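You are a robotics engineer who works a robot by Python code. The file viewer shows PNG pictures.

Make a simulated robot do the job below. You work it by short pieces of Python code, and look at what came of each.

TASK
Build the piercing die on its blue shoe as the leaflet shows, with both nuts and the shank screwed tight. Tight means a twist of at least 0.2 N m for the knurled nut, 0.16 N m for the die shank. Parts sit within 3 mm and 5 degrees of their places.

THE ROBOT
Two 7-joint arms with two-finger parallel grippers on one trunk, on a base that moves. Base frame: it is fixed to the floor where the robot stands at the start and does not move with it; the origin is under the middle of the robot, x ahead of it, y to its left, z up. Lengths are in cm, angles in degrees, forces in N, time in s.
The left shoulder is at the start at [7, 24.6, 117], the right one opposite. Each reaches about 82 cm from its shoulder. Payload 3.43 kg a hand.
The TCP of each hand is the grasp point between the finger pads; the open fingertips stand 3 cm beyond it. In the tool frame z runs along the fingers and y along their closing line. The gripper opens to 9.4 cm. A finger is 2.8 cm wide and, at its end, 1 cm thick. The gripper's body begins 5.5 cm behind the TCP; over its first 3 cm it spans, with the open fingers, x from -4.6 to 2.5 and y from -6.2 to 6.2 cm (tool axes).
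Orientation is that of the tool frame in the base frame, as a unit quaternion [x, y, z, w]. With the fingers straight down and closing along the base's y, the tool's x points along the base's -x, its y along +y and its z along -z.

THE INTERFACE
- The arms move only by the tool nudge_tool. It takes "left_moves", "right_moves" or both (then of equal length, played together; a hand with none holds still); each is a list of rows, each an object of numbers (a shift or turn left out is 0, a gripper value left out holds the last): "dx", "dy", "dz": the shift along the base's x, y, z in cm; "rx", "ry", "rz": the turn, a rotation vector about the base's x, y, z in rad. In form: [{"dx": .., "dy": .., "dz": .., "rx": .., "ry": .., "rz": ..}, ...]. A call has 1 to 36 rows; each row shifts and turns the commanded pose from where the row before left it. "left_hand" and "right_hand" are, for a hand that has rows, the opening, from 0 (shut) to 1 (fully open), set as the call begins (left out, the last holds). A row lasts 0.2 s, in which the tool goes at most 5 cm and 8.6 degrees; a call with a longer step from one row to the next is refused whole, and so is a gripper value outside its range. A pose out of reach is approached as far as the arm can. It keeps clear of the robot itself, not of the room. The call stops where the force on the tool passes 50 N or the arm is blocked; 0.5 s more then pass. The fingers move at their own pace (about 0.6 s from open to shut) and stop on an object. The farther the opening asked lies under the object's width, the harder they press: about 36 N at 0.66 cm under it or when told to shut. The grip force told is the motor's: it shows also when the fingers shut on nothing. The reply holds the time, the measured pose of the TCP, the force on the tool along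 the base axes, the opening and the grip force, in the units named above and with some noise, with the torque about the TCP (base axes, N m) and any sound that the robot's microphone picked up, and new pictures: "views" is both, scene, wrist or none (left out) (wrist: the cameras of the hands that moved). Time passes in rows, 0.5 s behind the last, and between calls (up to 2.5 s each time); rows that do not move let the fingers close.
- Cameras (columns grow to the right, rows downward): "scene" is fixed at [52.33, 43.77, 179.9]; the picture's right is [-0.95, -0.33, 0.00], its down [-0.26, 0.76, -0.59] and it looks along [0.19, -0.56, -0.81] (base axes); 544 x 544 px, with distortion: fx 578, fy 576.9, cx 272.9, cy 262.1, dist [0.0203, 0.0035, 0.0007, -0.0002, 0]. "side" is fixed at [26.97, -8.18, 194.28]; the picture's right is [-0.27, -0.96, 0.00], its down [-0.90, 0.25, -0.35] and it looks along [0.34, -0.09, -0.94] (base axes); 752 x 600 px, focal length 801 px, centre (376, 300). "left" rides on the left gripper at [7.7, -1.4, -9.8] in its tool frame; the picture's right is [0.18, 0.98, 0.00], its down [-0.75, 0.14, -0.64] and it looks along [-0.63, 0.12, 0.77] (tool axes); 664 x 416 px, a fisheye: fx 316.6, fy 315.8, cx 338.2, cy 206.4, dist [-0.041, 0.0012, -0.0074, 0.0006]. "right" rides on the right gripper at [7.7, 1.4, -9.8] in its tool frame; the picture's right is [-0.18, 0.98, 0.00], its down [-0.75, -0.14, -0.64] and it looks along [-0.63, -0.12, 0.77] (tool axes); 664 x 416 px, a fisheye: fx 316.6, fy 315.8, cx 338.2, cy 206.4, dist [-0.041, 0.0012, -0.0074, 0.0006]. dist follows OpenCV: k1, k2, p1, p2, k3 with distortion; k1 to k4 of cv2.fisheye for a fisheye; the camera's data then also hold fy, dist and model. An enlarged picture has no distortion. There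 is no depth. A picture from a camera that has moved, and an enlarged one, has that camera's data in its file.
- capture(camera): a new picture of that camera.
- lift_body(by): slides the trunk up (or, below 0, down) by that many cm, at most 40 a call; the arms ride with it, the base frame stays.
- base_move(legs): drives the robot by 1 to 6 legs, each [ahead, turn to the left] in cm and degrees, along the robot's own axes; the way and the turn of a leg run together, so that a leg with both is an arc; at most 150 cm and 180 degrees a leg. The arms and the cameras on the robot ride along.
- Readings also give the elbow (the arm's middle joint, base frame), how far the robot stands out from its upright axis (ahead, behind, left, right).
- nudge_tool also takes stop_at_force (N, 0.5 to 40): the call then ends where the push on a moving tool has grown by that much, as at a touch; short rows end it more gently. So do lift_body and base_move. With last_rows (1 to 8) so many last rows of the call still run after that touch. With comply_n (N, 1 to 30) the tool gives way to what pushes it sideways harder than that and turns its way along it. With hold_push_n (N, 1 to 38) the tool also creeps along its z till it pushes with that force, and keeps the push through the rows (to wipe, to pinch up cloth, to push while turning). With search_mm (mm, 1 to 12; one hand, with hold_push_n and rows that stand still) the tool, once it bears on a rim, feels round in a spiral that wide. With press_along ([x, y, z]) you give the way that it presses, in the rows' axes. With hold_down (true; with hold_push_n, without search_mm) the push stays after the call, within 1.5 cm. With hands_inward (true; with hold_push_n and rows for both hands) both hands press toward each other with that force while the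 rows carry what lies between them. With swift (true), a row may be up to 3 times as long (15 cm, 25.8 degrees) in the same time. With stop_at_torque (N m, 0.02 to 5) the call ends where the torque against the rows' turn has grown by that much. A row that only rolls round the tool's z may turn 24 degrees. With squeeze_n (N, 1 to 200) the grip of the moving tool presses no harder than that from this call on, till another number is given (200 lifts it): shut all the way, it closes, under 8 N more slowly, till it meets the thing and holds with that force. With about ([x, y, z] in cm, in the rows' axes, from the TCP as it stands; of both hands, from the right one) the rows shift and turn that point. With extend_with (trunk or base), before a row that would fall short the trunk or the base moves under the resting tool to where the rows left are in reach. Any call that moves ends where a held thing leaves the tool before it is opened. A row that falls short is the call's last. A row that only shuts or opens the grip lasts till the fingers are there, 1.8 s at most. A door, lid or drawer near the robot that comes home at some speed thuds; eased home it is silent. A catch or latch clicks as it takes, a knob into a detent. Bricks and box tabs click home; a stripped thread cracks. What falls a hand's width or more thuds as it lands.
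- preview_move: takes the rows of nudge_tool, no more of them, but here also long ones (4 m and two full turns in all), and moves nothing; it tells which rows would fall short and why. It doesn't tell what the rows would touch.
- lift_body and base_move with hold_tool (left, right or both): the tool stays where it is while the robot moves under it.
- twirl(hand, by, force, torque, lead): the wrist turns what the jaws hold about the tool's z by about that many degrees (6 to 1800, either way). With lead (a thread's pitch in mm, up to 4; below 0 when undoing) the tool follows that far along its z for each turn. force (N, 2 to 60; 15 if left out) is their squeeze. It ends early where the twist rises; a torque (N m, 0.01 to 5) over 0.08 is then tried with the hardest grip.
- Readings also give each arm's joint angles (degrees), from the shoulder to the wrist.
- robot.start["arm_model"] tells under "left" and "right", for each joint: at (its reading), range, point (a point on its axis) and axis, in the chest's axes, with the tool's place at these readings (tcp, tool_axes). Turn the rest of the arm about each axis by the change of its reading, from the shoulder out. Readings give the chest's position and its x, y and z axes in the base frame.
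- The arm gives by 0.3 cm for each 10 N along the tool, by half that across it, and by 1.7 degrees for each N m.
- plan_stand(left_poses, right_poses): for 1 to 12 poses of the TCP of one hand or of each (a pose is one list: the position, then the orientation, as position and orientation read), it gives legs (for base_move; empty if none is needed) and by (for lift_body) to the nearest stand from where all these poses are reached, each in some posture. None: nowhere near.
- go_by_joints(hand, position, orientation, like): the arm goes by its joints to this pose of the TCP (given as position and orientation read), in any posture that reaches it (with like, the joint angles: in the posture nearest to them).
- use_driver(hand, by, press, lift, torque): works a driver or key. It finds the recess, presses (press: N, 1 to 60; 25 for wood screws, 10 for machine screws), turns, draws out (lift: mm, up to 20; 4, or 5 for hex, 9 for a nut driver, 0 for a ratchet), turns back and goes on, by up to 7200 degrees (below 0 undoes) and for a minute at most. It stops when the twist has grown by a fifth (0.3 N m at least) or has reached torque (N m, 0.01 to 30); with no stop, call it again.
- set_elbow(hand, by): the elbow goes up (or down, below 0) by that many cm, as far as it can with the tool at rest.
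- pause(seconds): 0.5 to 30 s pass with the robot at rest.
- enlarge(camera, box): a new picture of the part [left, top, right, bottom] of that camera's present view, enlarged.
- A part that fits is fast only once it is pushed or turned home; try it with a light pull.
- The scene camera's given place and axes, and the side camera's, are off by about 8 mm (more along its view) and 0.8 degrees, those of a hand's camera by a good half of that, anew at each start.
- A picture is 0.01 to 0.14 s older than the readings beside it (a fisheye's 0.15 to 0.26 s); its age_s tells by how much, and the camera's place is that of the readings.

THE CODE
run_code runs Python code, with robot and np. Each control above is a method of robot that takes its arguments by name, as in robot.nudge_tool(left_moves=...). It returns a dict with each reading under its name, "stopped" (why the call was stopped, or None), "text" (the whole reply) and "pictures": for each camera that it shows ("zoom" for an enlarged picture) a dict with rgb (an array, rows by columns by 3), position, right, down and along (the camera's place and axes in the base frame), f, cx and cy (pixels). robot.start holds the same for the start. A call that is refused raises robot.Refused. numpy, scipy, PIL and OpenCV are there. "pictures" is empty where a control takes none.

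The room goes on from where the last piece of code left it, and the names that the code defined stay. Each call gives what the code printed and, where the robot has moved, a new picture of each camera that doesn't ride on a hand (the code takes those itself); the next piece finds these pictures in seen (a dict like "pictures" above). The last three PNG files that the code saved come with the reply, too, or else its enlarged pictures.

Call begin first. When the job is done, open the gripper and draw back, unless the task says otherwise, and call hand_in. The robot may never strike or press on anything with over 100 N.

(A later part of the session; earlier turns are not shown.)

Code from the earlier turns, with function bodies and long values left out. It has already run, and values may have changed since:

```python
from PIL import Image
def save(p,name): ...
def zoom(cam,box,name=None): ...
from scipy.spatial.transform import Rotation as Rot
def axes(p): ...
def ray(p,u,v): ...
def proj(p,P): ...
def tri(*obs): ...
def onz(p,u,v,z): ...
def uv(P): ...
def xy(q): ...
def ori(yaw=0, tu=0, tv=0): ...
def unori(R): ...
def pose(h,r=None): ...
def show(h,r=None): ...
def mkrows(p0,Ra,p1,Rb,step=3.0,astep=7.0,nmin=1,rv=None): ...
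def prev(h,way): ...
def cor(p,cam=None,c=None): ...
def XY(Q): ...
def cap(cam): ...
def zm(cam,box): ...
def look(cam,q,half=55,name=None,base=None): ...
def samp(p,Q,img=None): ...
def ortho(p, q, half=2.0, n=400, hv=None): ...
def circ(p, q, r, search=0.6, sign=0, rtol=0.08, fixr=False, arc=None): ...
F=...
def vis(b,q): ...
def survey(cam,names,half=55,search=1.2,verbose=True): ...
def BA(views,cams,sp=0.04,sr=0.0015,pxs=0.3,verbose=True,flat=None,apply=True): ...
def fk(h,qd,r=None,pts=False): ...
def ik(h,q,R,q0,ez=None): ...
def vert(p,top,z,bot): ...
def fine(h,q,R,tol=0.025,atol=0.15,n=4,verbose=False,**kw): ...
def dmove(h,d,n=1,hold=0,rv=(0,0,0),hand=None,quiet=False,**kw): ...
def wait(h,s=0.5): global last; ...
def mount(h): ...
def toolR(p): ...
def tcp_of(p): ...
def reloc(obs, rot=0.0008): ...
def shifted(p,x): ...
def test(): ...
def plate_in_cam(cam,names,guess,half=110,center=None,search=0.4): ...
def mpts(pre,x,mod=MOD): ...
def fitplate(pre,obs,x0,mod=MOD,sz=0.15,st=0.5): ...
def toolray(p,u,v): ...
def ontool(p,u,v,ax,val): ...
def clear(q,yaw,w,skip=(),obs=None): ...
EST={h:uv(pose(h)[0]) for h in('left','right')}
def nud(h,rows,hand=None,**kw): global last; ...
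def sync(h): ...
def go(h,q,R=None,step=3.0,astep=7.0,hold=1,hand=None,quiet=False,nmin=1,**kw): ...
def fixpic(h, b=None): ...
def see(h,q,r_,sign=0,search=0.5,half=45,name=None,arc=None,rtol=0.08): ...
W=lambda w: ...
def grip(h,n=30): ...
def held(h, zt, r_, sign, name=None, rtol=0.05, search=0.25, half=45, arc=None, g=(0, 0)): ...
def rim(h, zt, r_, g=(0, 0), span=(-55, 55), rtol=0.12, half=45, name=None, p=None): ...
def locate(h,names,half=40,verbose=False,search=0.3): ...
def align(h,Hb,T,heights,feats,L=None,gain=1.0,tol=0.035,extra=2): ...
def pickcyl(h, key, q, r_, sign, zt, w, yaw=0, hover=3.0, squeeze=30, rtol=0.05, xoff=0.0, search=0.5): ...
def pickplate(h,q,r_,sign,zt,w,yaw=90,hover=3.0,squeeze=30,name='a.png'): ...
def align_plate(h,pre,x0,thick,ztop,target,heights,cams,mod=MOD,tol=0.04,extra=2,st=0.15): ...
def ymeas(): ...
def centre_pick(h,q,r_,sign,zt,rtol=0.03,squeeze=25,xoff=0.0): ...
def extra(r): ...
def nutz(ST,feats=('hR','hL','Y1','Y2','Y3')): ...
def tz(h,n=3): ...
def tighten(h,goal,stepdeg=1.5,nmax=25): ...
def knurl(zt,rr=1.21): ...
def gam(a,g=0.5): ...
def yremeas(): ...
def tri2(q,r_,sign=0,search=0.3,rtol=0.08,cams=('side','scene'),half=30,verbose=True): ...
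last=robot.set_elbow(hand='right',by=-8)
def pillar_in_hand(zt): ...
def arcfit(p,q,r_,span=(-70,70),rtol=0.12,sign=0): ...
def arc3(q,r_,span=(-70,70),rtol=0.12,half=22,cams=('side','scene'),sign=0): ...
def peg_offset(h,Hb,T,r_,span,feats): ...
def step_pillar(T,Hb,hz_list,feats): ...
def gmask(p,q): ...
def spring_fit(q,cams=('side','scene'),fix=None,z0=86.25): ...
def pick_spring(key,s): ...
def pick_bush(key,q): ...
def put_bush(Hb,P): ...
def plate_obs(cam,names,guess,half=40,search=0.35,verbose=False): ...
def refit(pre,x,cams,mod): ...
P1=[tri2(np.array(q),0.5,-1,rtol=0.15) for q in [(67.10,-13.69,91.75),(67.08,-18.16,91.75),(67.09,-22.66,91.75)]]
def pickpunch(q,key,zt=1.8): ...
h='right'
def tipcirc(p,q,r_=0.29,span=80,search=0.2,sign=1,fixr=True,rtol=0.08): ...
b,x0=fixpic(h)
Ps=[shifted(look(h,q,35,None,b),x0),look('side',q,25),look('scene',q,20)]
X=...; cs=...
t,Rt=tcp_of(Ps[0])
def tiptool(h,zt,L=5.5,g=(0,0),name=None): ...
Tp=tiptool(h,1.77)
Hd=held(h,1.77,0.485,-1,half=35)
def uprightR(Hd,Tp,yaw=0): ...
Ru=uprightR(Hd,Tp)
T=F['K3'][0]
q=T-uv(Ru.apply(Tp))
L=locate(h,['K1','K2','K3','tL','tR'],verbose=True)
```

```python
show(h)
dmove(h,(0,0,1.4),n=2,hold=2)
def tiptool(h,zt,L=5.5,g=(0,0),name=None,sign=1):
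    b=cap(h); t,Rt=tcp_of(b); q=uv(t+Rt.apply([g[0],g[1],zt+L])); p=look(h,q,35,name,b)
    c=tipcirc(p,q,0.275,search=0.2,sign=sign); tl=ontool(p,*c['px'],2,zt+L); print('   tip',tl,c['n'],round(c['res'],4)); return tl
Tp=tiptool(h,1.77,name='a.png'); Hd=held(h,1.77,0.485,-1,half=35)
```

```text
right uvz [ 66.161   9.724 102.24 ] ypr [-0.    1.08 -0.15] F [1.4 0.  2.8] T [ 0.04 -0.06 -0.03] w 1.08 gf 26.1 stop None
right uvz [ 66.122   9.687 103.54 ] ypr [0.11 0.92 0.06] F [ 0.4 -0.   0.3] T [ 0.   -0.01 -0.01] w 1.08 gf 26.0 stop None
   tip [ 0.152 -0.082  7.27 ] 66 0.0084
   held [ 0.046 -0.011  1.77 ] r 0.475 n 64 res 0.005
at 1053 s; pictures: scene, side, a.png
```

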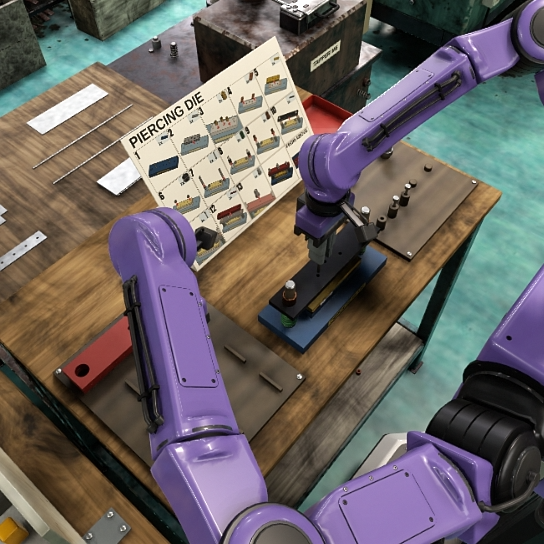

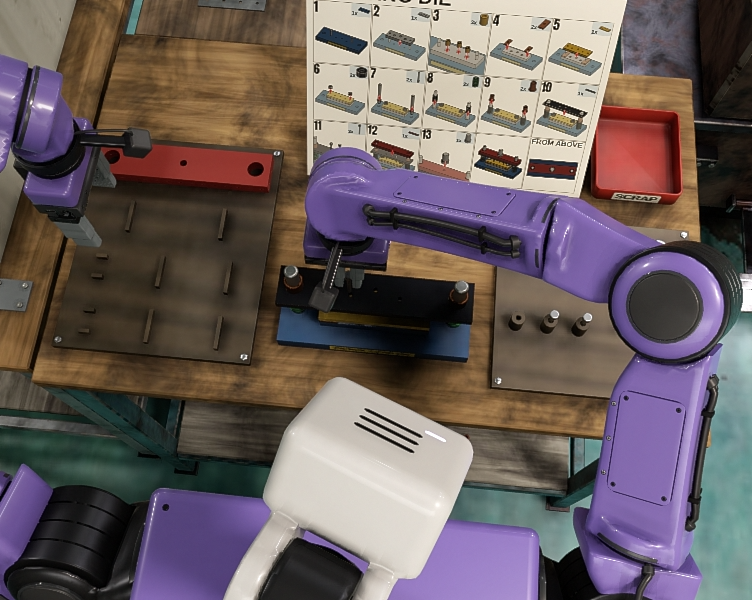

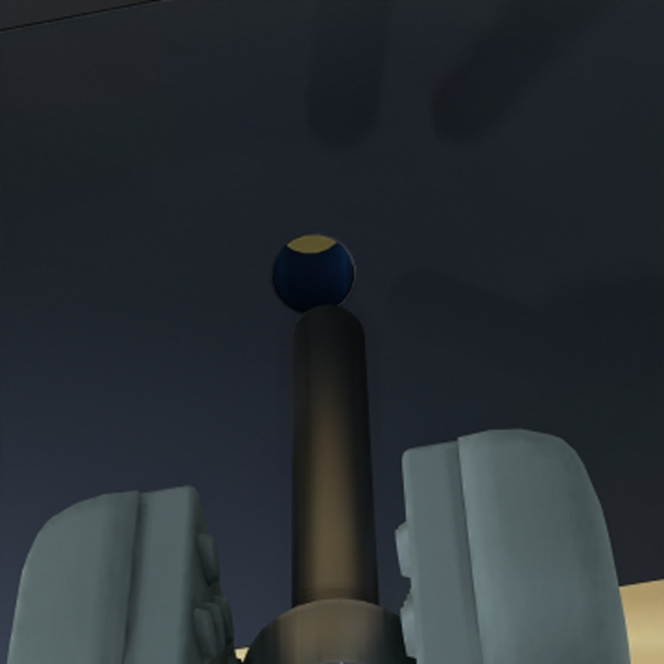

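```python
def tip3(h,g,L=None,cams=('side','scene'),names=(None,None,None)):
    b,x0=fixpic(h)
    if L is not None: x0=L[2]; 
    t,Rt=tcp_of(shifted(b,x0)); q=uv(t+Rt.apply(g))
    Ps=[shifted(look(h,q,35,names[0],b),x0)]+[look(c,q,20,n) for c,n in zip(cams,names[1:])]
    for it in range(2):
        cs=[tipcirc(p,q,0.275,search=0.15 if it==0 else 0.05,sign=0) for p in Ps]
        print([(c['q'],c['n'],round(c['res'],4)) if c else None for c in cs])
        X,e=tri(*[(p,*c['px']) for p,c in zip(Ps,cs) if c and c['res']<0.012]); q=uv(X); print(q,e)
    t,Rt=tcp_of(Ps[0]); tl=Rt.inv().apply(X-t); print('tool',tl); return q,tl,Ps,cs
L=locate(h,['K1','K2'])
q,tl,Ps,cs=tip3(h,[0.05,-0.08,7.45],None,names=('a.png','b.png','c.png'))
from PIL import ImageDraw
for p,c,n in zip(Ps,cs,('a.png','b.png','c.png')):
    im=Image.fromarray(gam(p['rgb'],0.5)); d=ImageDraw.Draw(im)
    for a in np.linspace(0,6.28,24):
        u_,v_=proj(p,xy(q+0.275*np.array([np.cos(a),np.sin(a),0]))); d.ellipse([u_-1,v_-1,u_+1,v_+1],fill='red')
    im.save(n)
```

```text
located [ 66.103   9.676 103.441] [0.11 0.84 0.18] ['K1', 'K2'] maxres 0.05 shift [ 0.003 -0.014 -0.069]
[(array([66.11 ,  9.774, 96.061]), 71, 0.0045), (array([66.081,  9.755, 96.061]), 62, 0.0025), (array([66.091,  9.726, 96.061]), 72, 0.0021)]
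[66.069  9.764 96.121] [0.019, 0.016, 0.002]
[(array([66.084,  9.777, 96.121]), 71, 0.0049), (array([66.057,  9.751, 96.121]), 62, 0.0029), (array([66.067,  9.762, 96.121]), 72, 0.0018)]
[66.069  9.764 96.122] [0.019, 0.017, 0.003]
tool [ 0.011 -0.033  7.39 ]
at 1053 s; pictures: a.png, b.png, c.png
```

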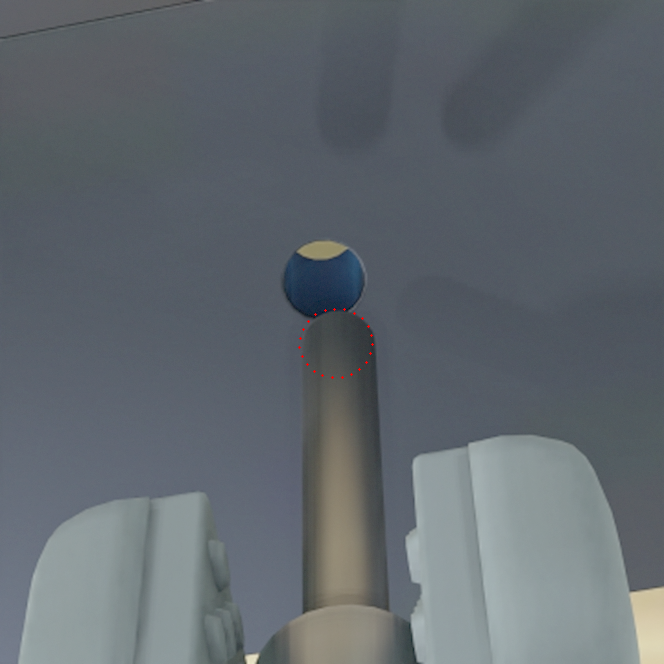

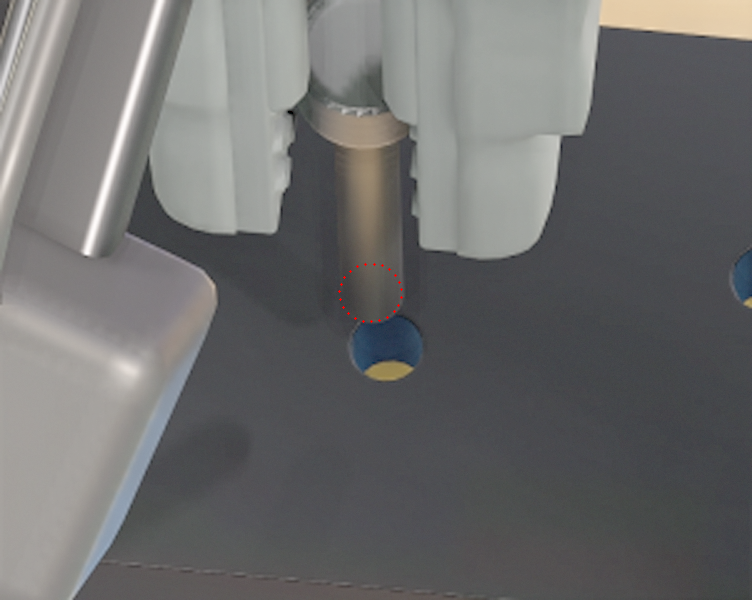

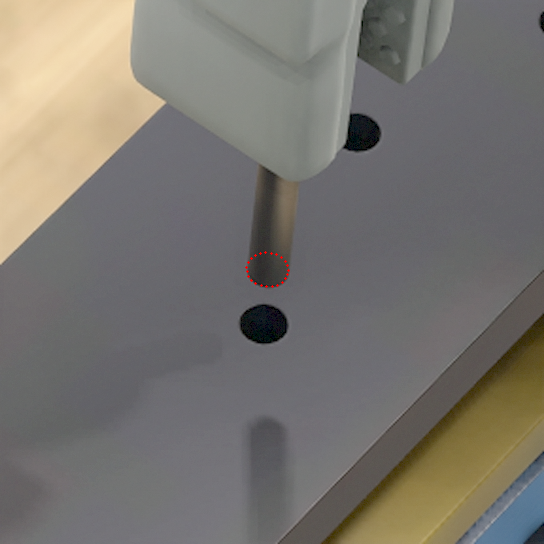

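```python
Tp=L[1].inv().apply(xy(q)-xy(L[0])); print(Tp)
go(h,EST[h]+[0,0.0,-0.2],ori(0,0.1,0),hold=2)
e=align(h,Tp,T,[0.8,0.5,0.3],['K1','K2'],tol=0.04,extra=1)
q,tl,Ps,cs=tip3(h,Tp,None,names=('a.png','b.png','c.png')); print(q-T)
```

```text
[ 0.011 -0.02   7.319]
right uvz [ 66.231   9.654 103.4  ] ypr [-0.36  0.32  0.17] F [0.4 0.5 0.5] T [-0.    0.01  0.05] w 1.08 gf 26.7 stop None
   located [ 66.215   9.654 103.366] [-0.36  0.28  0.15] ['K1', 'K2'] maxres 0.04 shift [ 0.009 -0.008 -0.027]
  offset [ 0.066 -0.001  1.301]
   located [ 66.119   9.57  102.939] [-0.41  0.18  0.27] ['K1', 'K2'] maxres 0.05 shift [0.037 0.032 0.086]
  offset [-0.044 -0.097  0.875]
   located [ 66.122   9.693 102.54 ] [-0.4   0.19  0.16] ['K1', 'K2'] maxres 0.07 shift [-0.001 -0.007  0.061]
  offset [-0.027  0.028  0.476]
   located [ 66.192   9.702 102.29 ] [-0.35  0.2   0.31] ['K1', 'K2'] maxres 0.08 shift [ 0.03   0.01  -0.048]
  offset [0.023 0.036 0.226]
   located [ 66.079   9.67  102.222] [-0.32  0.24  0.17] ['K1', 'K2'] maxres 0.06 shift [ 0.029  0.015 -0.024]
  offset [-0.071  0.01   0.158]
[(array([65.949,  9.673, 94.926]), 72, 0.0052), (array([65.989,  9.685, 94.926]), 62, 0.0108), (array([66.032,  9.725, 94.926]), 69, 0.0105)]
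[66.029  9.679 94.833] [0.037, 0.014, 0.037]
[(array([65.99 ,  9.669, 94.833]), 72, 0.0052), (array([66.015,  9.673, 94.833]), 66, 0.0051), (array([66.068,  9.671, 94.833]), 69, 0.009)]
[66.033  9.67  94.812] [0.031, 0.01, 0.04]
tool [-0.007 -0.012  7.433]
[-0.085 -0.     0.067]
at 1057 s; pictures: scene, side, a.png, b.png, c.png
```

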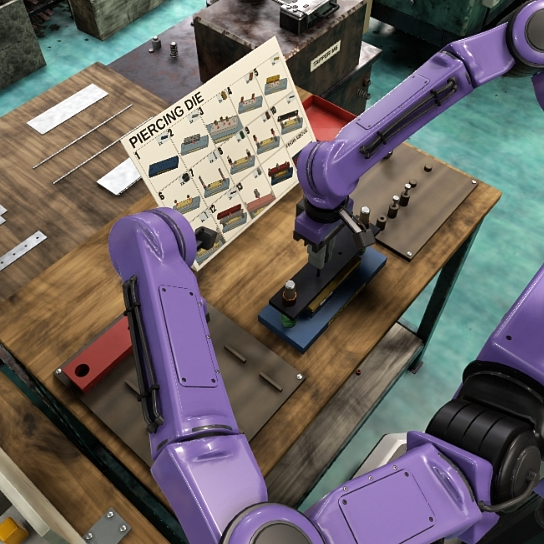

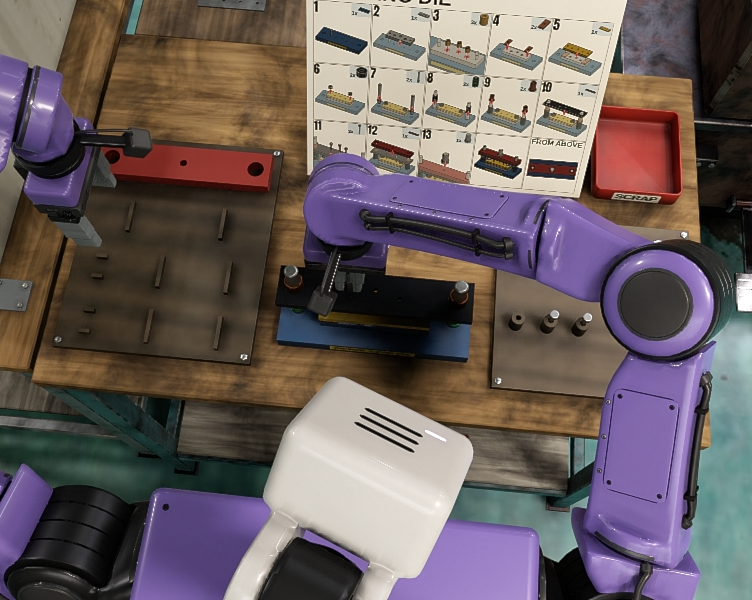

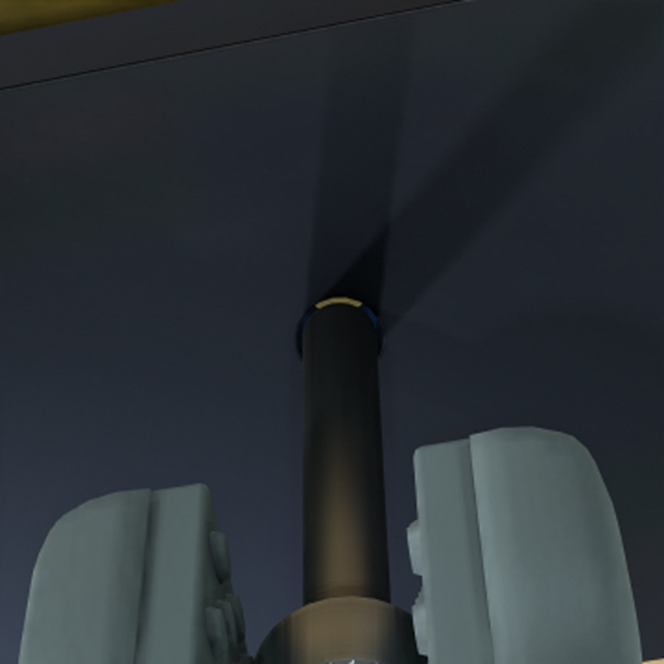

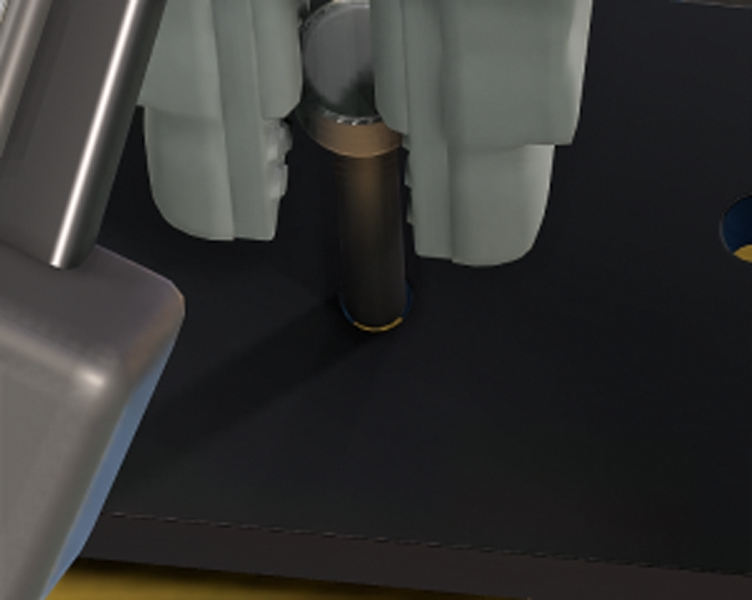

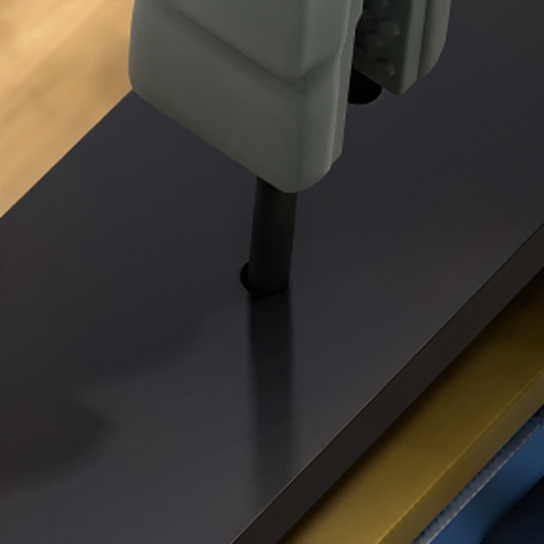

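```python
r=dmove(h,(0.035,0,-0.03),n=1,hold=1,stop_at_force=3)
for i in range(3):
    r=dmove(h,(0,0,-0.15),n=2,hold=2,stop_at_force=3)
    if r['stopped'] or r['right_contact_force'][2]>2: break
look(h,T,35,'a.png'); look('scene',T+[0,0,0.5],18,'b.png');
```

```text
right uvz [ 66.043   9.613 102.21 ] ypr [-0.36  0.2   0.15] F [-0.6  1.2  0.1] T [-0.02 -0.01  0.01] w 1.08 gf 26.0 stop None
right uvz [ 66.238   9.775 102.02 ] ypr [-0.36  0.2   0.15] F [-0.9  0.1 -0.1] T [ 0.02 -0.02 -0.01] w 1.08 gf 25.9 stop None
right uvz [ 66.104   9.733 101.86 ] ypr [-0.36  0.07  0.25] F [-0.4 -0.1 -0.8] T [-0.07  0.01  0.03] w 1.08 gf 26.3 stop None
right uvz [ 66.3    9.67 101.62] ypr [-0.36  0.2   0.15] F [-0.5 -0.1 -0.4] T [0.   0.02 0.  ] w 1.08 gf 26.5 stop None
at 1061 s; pictures: scene, side, a.png, b.png
```

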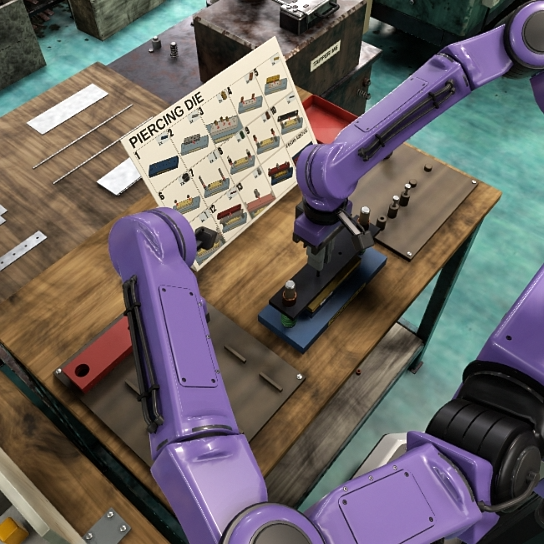

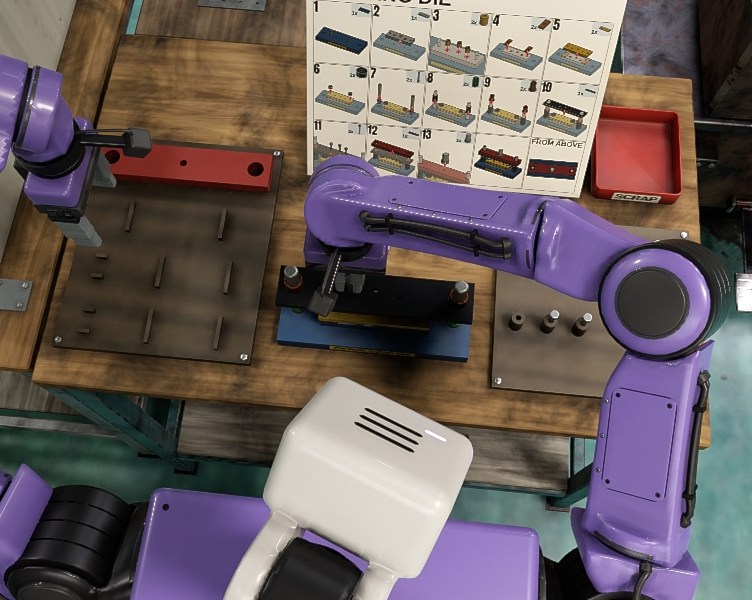

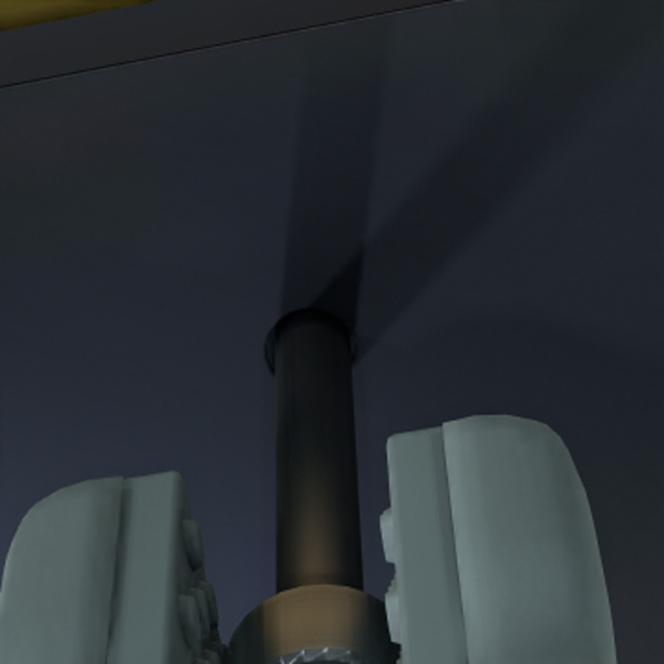

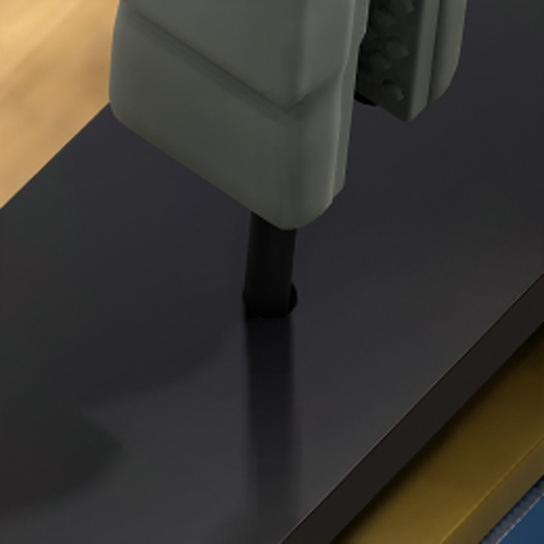

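```python
def feed(h,ztarget,step=0.6,fmax=3.5,d0=(0,0)):
    first=True
    while EST[h][2]>ztarget+0.03:
        dz=min(step,EST[h][2]-ztarget)
        r=dmove(h,(d0[0] if first else 0,d0[1] if first else 0,-dz),n=max(2,int(dz/0.2)),hold=2,stop_at_force=fmax); first=False
        if r['stopped'] or r[h+'_contact_force'][2]>fmax-1: return False
    return True
ok=feed(h,98.45,0.8,d0=(-0.03,-0.03)); L=locate(h,['K1','K2'])
if ok: ok=feed(h,97.9,0.2)
print(ok); L=locate(h,['K1','K2'])
look(h,T,45,'a.png'); look('scene',T+[0,0,0],25,'b.png');
```

```text
right uvz [ 66.207   9.634 100.96 ] ypr [-0.36  0.2   0.15] F [ 0.  -0.1 -0.5] T [0.01 0.01 0.02] w 1.08 gf 26.4 stop None
right uvz [66.046  9.743 99.91 ] ypr [-0.36  0.07  0.25] F [-0.3 -0.4 -0.3] T [-0.    0.03 -0.03] w 1.08 gf 26.0 stop None
right uvz [66.172  9.696 99.37 ] ypr [-0.36  0.07  0.25] F [-0.2 -0.5  0.5] T [-0.01 -0.03 -0.01] w 1.08 gf 26.0 stop None
right uvz [66.225  9.78  98.62 ] ypr [-0.36  0.07  0.25] F [-0.2 -0.5 -0.5] T [-0.06  0.01  0.02] w 1.08 gf 26.0 stop None
right uvz [66.041  9.591 98.41 ] ypr [-0.36  0.2   0.15] F [-0.1  0.4  0.6] T [ 0.01 -0.01 -0.01] w 1.08 gf 26.0 stop None
   located [66.106  9.672 98.431] [-0.34  0.23  0.19] ['K1', 'K2'] maxres 0.1 shift [0.039 0.04  0.018]
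right uvz [66.181  9.699 98.25 ] ypr [-0.36  0.2   0.15] F [-0.8 -0.3 -1.5] T [-0.03 -0.    0.  ] w 1.08 gf 26.2 stop None
right uvz [66.229  9.632 98.04 ] ypr [-0.36  0.2   0.15] F [-0.3 -0.2 -1.3] T [-0.02 -0.03 -0.02] w 1.08 gf 26.1 stop None
right uvz [66.13   9.722 97.89 ] ypr [-0.36  0.2   0.15] F [-0.  -0.4 -1. ] T [ 0.03  0.01 -0.01] w 1.08 gf 26.0 stop None
True
   located [66.142  9.674 97.909] [-0.37  0.2   0.18] ['K1', 'K2'] maxres 0.02 shift [0.022 0.03  0.036]
at 1070 s; pictures: scene, side, a.png, b.png
```

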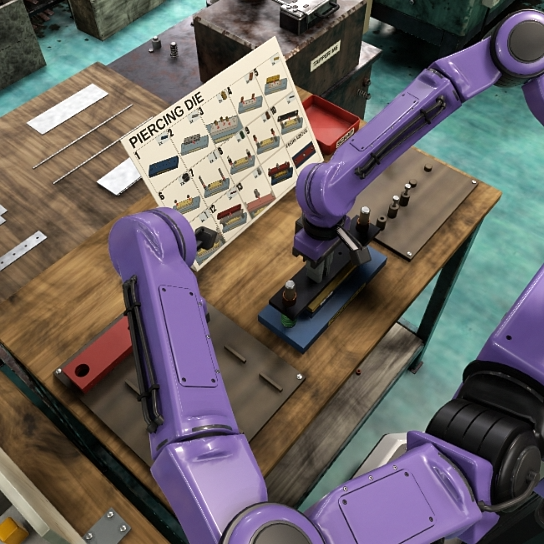

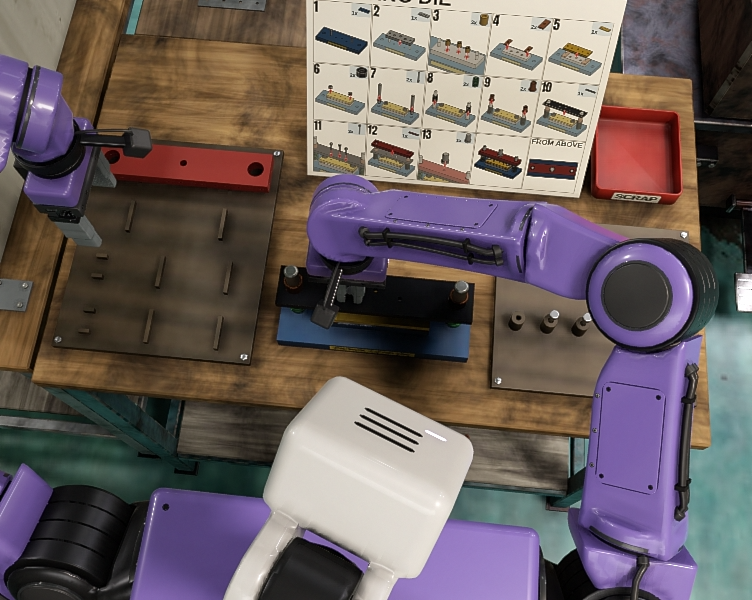

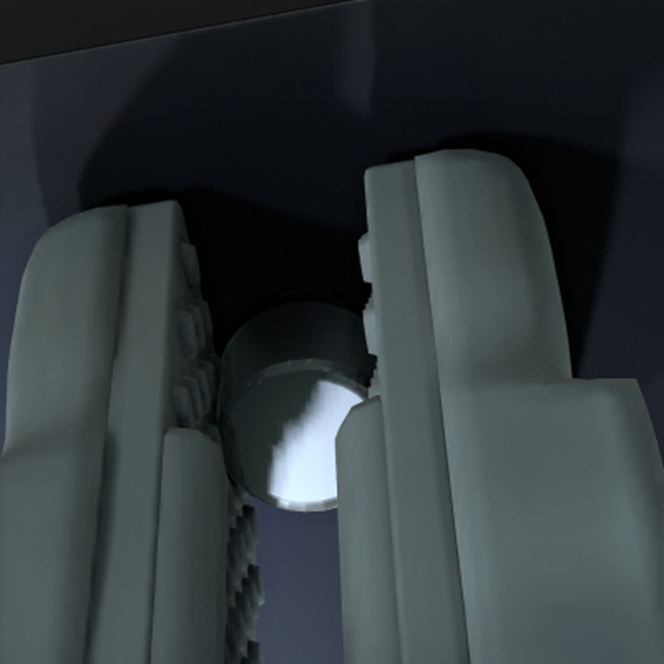

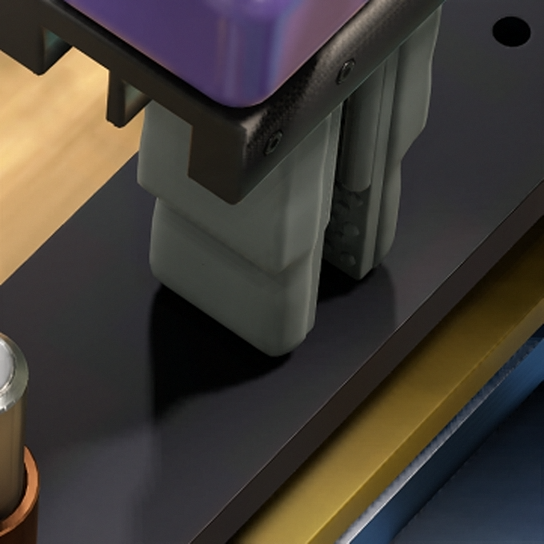

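```python
nud(h,[{}]*4,hand=W(2.2)); show(h)
dmove(h,(0,0,2.5),n=3,hold=1,quiet=True); go(h,(66.5,9.7,106),ori(0),quiet=True)
go(h,(67.1,-18.2,106),ori(0),quiet=True)
H3=tri2(T+[0,0,0.7],0.485,-1,rtol=0.06); print(H3-T)
look('side',T,40,'a.png'); look('scene',T,30,'b.png');
```

```text
right uvz [66.135  9.735 97.87 ] ypr [-0.36  0.07  0.25] F [ 0.4 -0.6  0.6] T [-0.02 -0.02 -0.01] w 2.17 gf 0.0 stop None
   tri [66.111  9.605 95.386] [0.0, 0.0] [(np.float64(0.509), 34, 0.0121), (np.float64(0.518), 31, 0.0086)]
[-0.007 -0.065  0.641]
at 1076 s; pictures: scene, side, a.png, b.png
```

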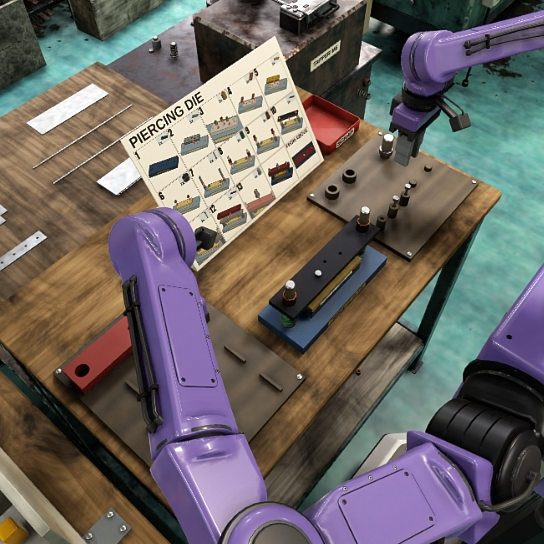

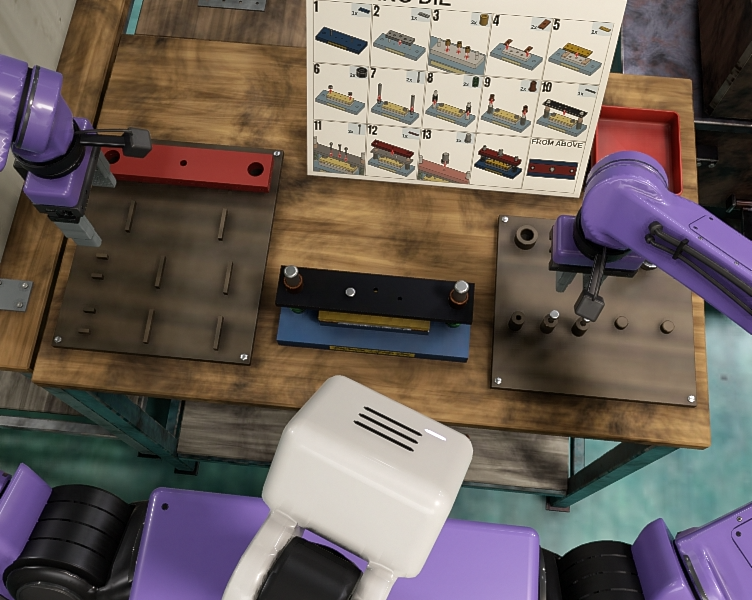

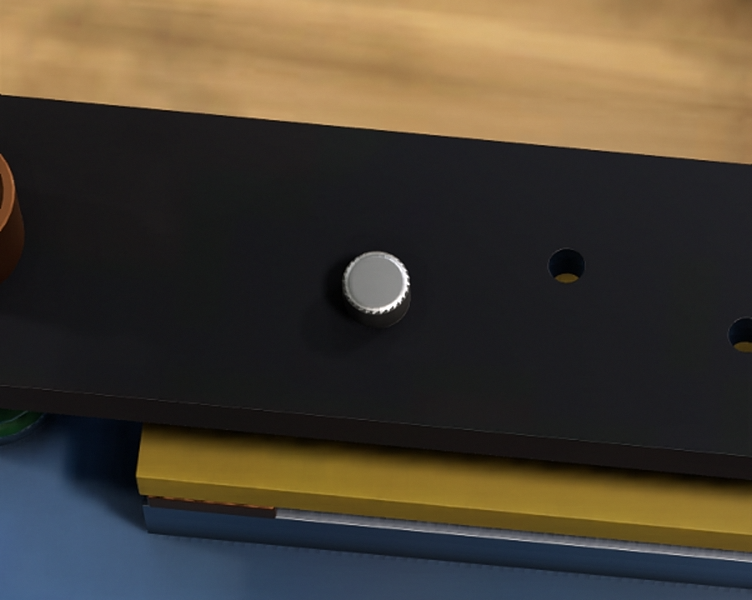

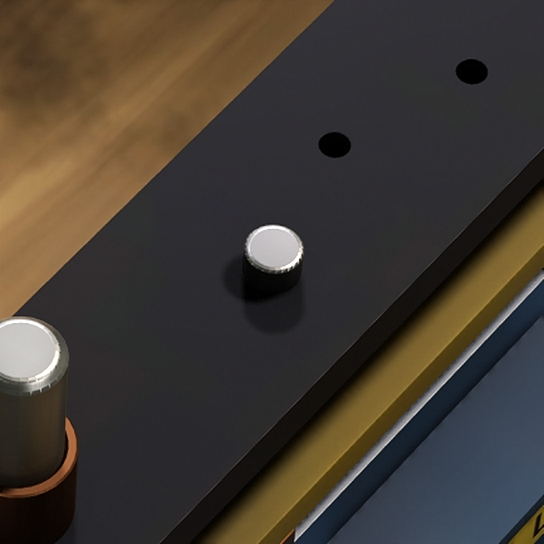

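```python
def getpunch(q0,key):
    h='right'; q0=np.array(q0,float); zt=1.75
    r=go(h,q0+[0,0,zt+3.0],ori(0),hold=2,hand=W(2.4),stop_at_force=8); assert not r['stopped']
    for dz in (0.9,0.0):
        c=see(h,q0,0.485,-1,0.3,rtol=0.05,half=35); d=c['rel']+[0,0,zt+dz]
        assert np.linalg.norm(c['q']-q0)<0.35
        r=dmove(h,d,n=int(np.ceil(np.linalg.norm(d)/0.5)),hold=2,stop_at_force=4,quiet=True); assert not r['stopped']
    c=see(h,q0,0.485,-1,0.3,rtol=0.05,half=35); zt=c['tool'][2]
    if abs(c['tool'][1])>0.07: dmove(h,(0,0.6*c['rel'][1],0),hold=1,quiet=True)
    grip(h,30); held(h,zt,0.485,-1,half=35)
    dmove(h,(0,0,1.0),n=3,hold=1,stop_at_force=6); dmove(h,(0,0,3.5),n=4,hold=1,stop_at_force=6,quiet=True); dmove(h,(0,0,5),n=3,hold=2)
    Hd=held(h,zt,0.485,-1,half=35); Tp=tiptool(h,zt,5.56)
    q,tl,Ps,cs=tip3(h,Tp,cams=('scene',),names=('a.png','b.png'))
    return zt,Hd,Tp
zt,Hd,Tp=getpunch(P1[1],'pun2')
```

```text
right uvz [ 66.954 -18.092  96.28 ] ypr [ 0.22  0.02 -0.11] F [-0.6 -0.1  0.2] T [-0.01 -0.    0.  ] w 2.36 gf 0.0 stop None
   seen [ 67.175 -18.315  91.767] r 0.512 n 58 res 0.006 rel [ 0.134 -0.187 -4.576] tool [-0.12  -0.187  4.576]
   seen [ 67.108 -18.201  91.767] r 0.486 n 70 res 0.0021 rel [-0.062  0.201 -2.723] tool [0.068 0.195 2.724]
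   seen [ 67.137 -18.225  91.767] r 0.486 n 71 res 0.0022 rel [-0.035 -0.061 -1.766] tool [ 0.044 -0.061  1.766]
right uvz [ 67.221 -18.117  93.49 ] ypr [-0.    0.04 -0.23] F [-0.   0.6  0.2] T [0.01 0.01 0.  ] w 1.06 gf 26.2 stop None
   held [ 0.04  -0.016  1.766] r 0.484 n 48 res 0.0059
right uvz [ 67.123 -18.252  94.56 ] ypr [-0.    0.04 -0.23] F [0.4 0.5 0. ] T [ 0.01 -0.01 -0.01] w 1.06 gf 25.8 stop None
right uvz [ 67.063 -18.264 103.22 ] ypr [-0.    0.15 -0.2 ] F [-0.2  0.2  0.2] T [ 0.    0.   -0.02] w 1.06 gf 25.9 stop None
   held [ 0.043 -0.021  1.766] r 0.485 n 54 res 0.0045
   tip [ 0.057 -0.069  7.326] 72 0.0006
[(array([ 67.075, -18.334,  95.866]), 72, 0.0008), (array([ 66.975, -18.289,  95.866]), 72, 0.0029)]
[ 67.034 -18.331  95.843] [0.047, 0.047]
[(array([ 67.085, -18.335,  95.843]), 72, 0.0007), (array([ 66.984, -18.31 ,  95.843]), 72, 0.0025)]
[ 67.034 -18.331  95.843] [0.047, 0.047]
tool [ 0.099 -0.066  7.348]
at 1089 s; pictures: scene, side, a.png, b.png
```

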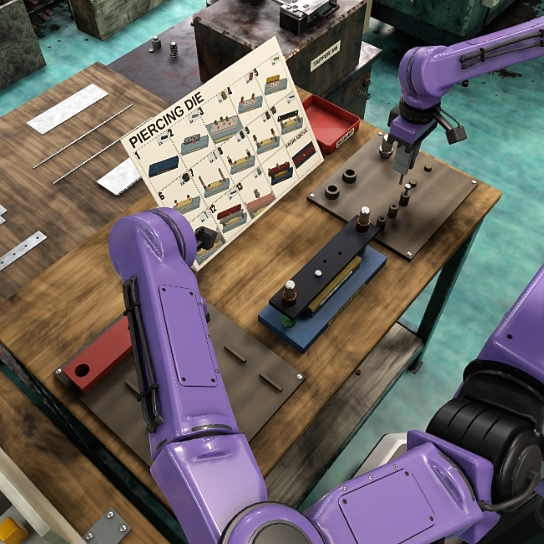

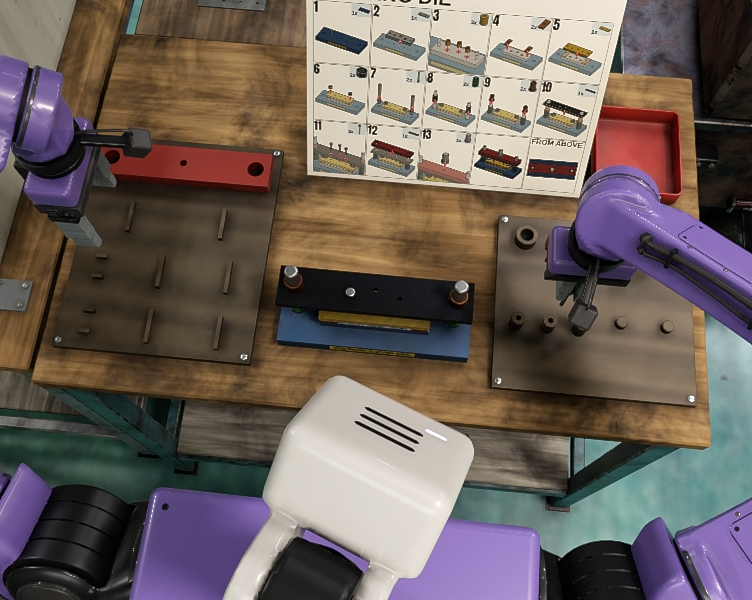

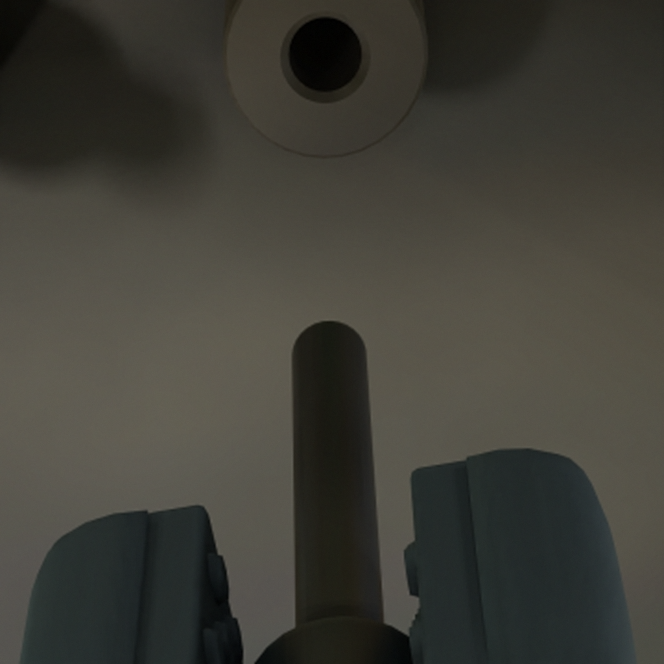

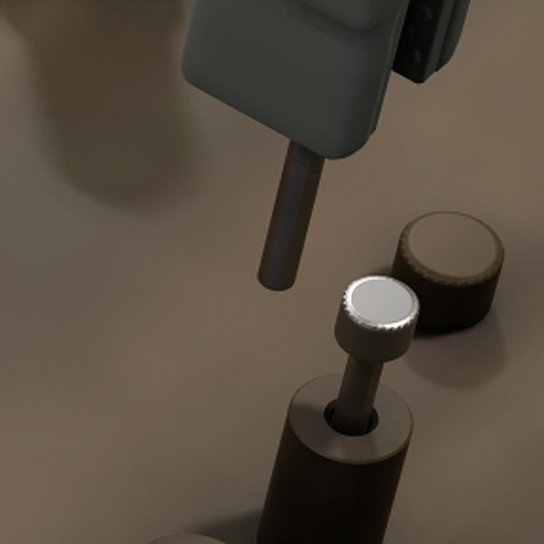

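```python
T=F['K2'][0]; Ru=ori(0,0.2,0)
go(h,(67.1,-18.2,110),Ru,quiet=True)
q=T-uv(Ru.apply(Tp))
go(h,(q[0],q[1],110),Ru,quiet=True)
go(h,q+[0,0,1.7],Ru,step=1.5,hold=2,stop_at_force=5)
L=locate(h,['K1','K2'],verbose=True)
Hd2=held(h,zt,0.485,-1,half=35)
q,tl,Ps,cs=tip3(h,Tp,L,names=('a.png','b.png','c.png'))
b=shifted(cap(h),L[2]); p=shifted(look(h,H3,40),L[2]); c=circ(p,H3+[0,0,0.06],0.485,0.2,-1,rtol=0.05); print(c)
```

```text
right uvz [ 67.19    6.379 103.71 ] ypr [-0.12  0.09  0.13] F [-0.7 -0.6 -0.5] T [-0.04  0.01  0.  ] w 1.06 gf 25.6 stop None
    K1 (array([-0.016,  0.008,  0.   ]), np.float64(0.321), 58, 0.0047) 
    K2 (array([-0.023,  0.001,  0.   ]), np.float64(0.323), 57, 0.003) 
   located [ 67.188   6.309 103.749] [-0.15  0.09  0.08] ['K1', 'K2'] maxres 0.08 shift [0.001 0.002 0.042]
   held [ 0.049 -0.039  1.766] r 0.488 n 51 res 0.007
[(array([67.123,  6.26 , 96.423]), 72, 0.0016), (array([66.976,  6.433, 96.423]), 71, 0.016), (array([67.112,  6.204, 96.423]), 72, 0.0034)]
[67.074  6.267 96.524] [0.003, 0.003]
[(array([67.079,  6.267, 96.524]), 71, 0.0024), (array([67.051,  6.257, 96.524]), 69, 0.0035), (array([67.071,  6.268, 96.524]), 72, 0.0031)]
[67.072  6.262 96.513] [0.012, 0.016, 0.004]
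tool [ 0.107 -0.06   7.236]
{'q': array([66.123,  9.598, 95.446]), 'r': np.float64(0.5248798695268835), 'res': 0.004081783529437444, 'n': 31, 'px': array([290.895, 366.103]), 'con': 0.10240709036588669}
at 1096 s; pictures: scene, side, a.png, b.png, c.png
```

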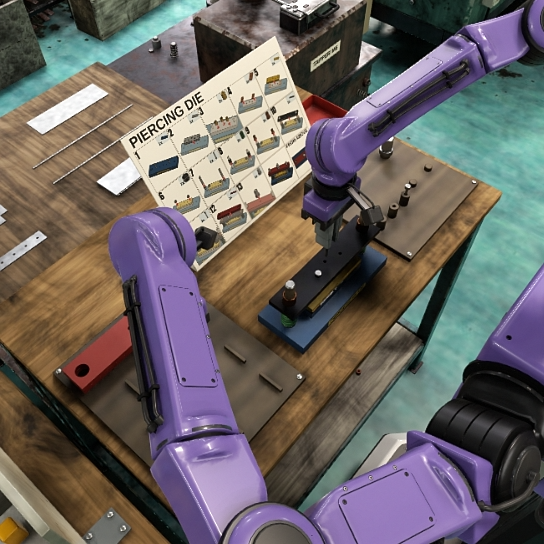

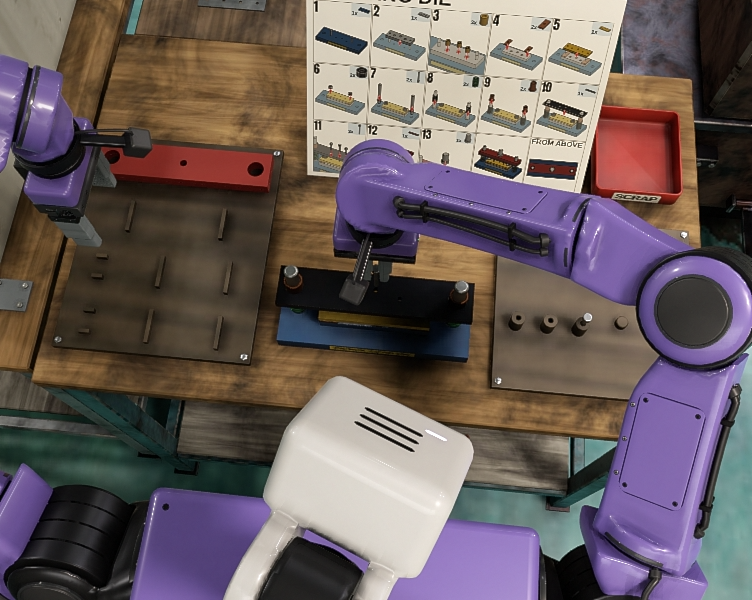

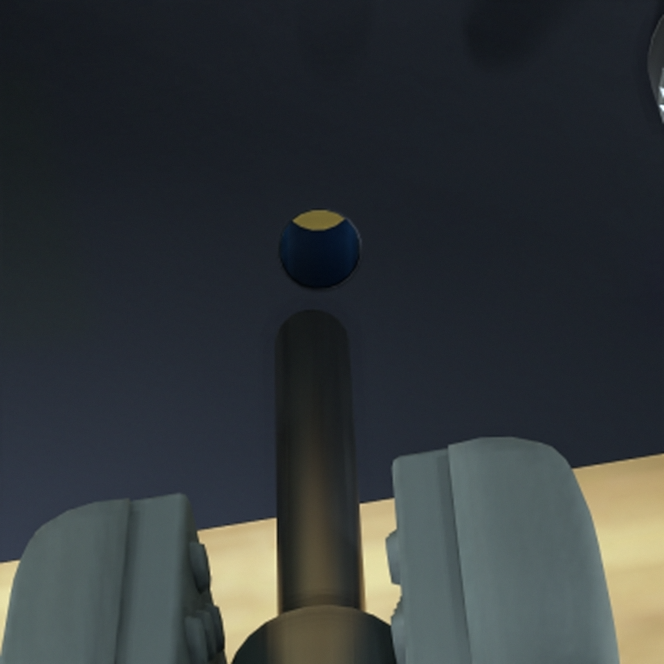

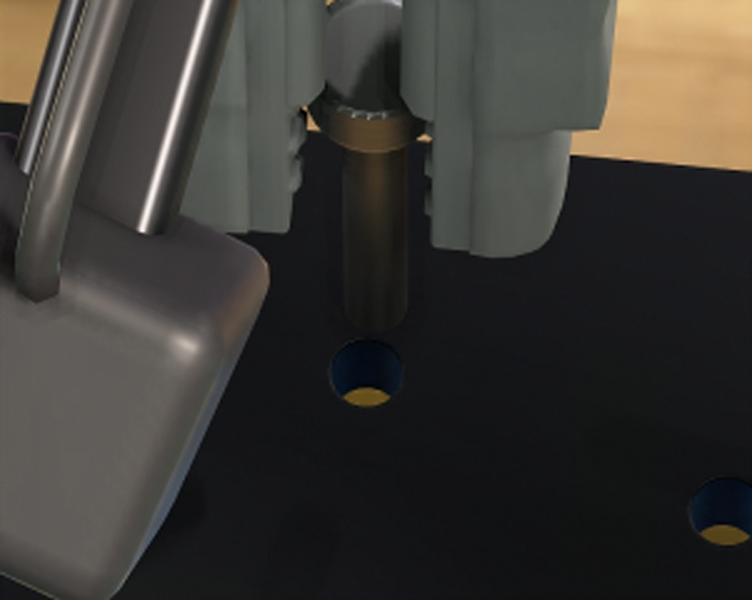

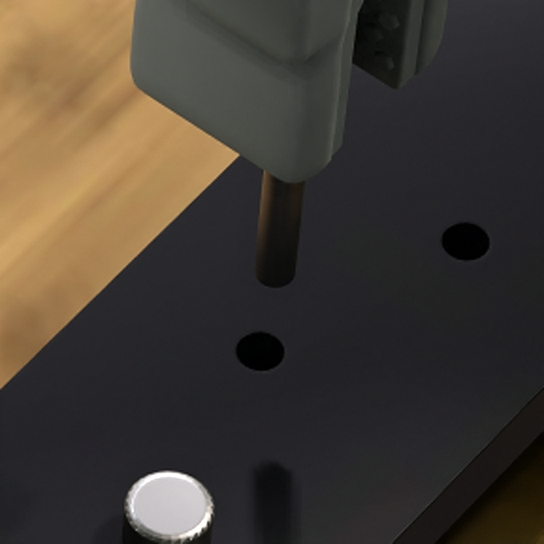

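```python
import io,contextlib
def tipq(h,g,feats):
    with contextlib.redirect_stdout(io.StringIO()):
        L=locate(h,feats) if feats else None
        q,tl,Ps,cs=tip3(h,g,L)
    print('  tip-T',q-T,'tool',tl,[round(c['res'],4) if c else None for c in cs]); return q,tl
def align_tip(h,g,T,q,heights,feats,gain=0.7):
    for hz in heights:
        e=q-T; r=dmove(h,(-gain*e[0],-gain*e[1],hz-e[2]),n=2,hold=2,quiet=True,stop_at_force=3)
        assert not r['stopped']
        q,tl=tipq(h,g,feats)
    return q,tl
q,tl=align_tip(h,tl,T,q,[1.2,0.8,0.5,0.3],['K1'])
look(h,T,35,'a.png'); look('scene',T+[0,0,0.5],18,'b.png'); look('side',T+[0,0,0.5],22,'c.png');
```

```text
tip-T [0.033 0.014 1.205] tool [ 0.126 -0.054  7.177] [0.0029, 0.0024, 0.0024]
  tip-T [0.061 0.026 0.845] tool [ 0.127 -0.047  7.179] [0.003, 0.0036, 0.0018]
  tip-T [-0.01  -0.028  0.495] tool [ 0.119 -0.047  7.213] [0.0028, 0.0032, 0.0044]
  tip-T [-0.082  0.068  0.218] tool [ 0.108 -0.076  7.298] [0.0058, 0.0078, 0.0028]
at 1100 s; pictures: scene, side, a.png, b.png, c.png
```

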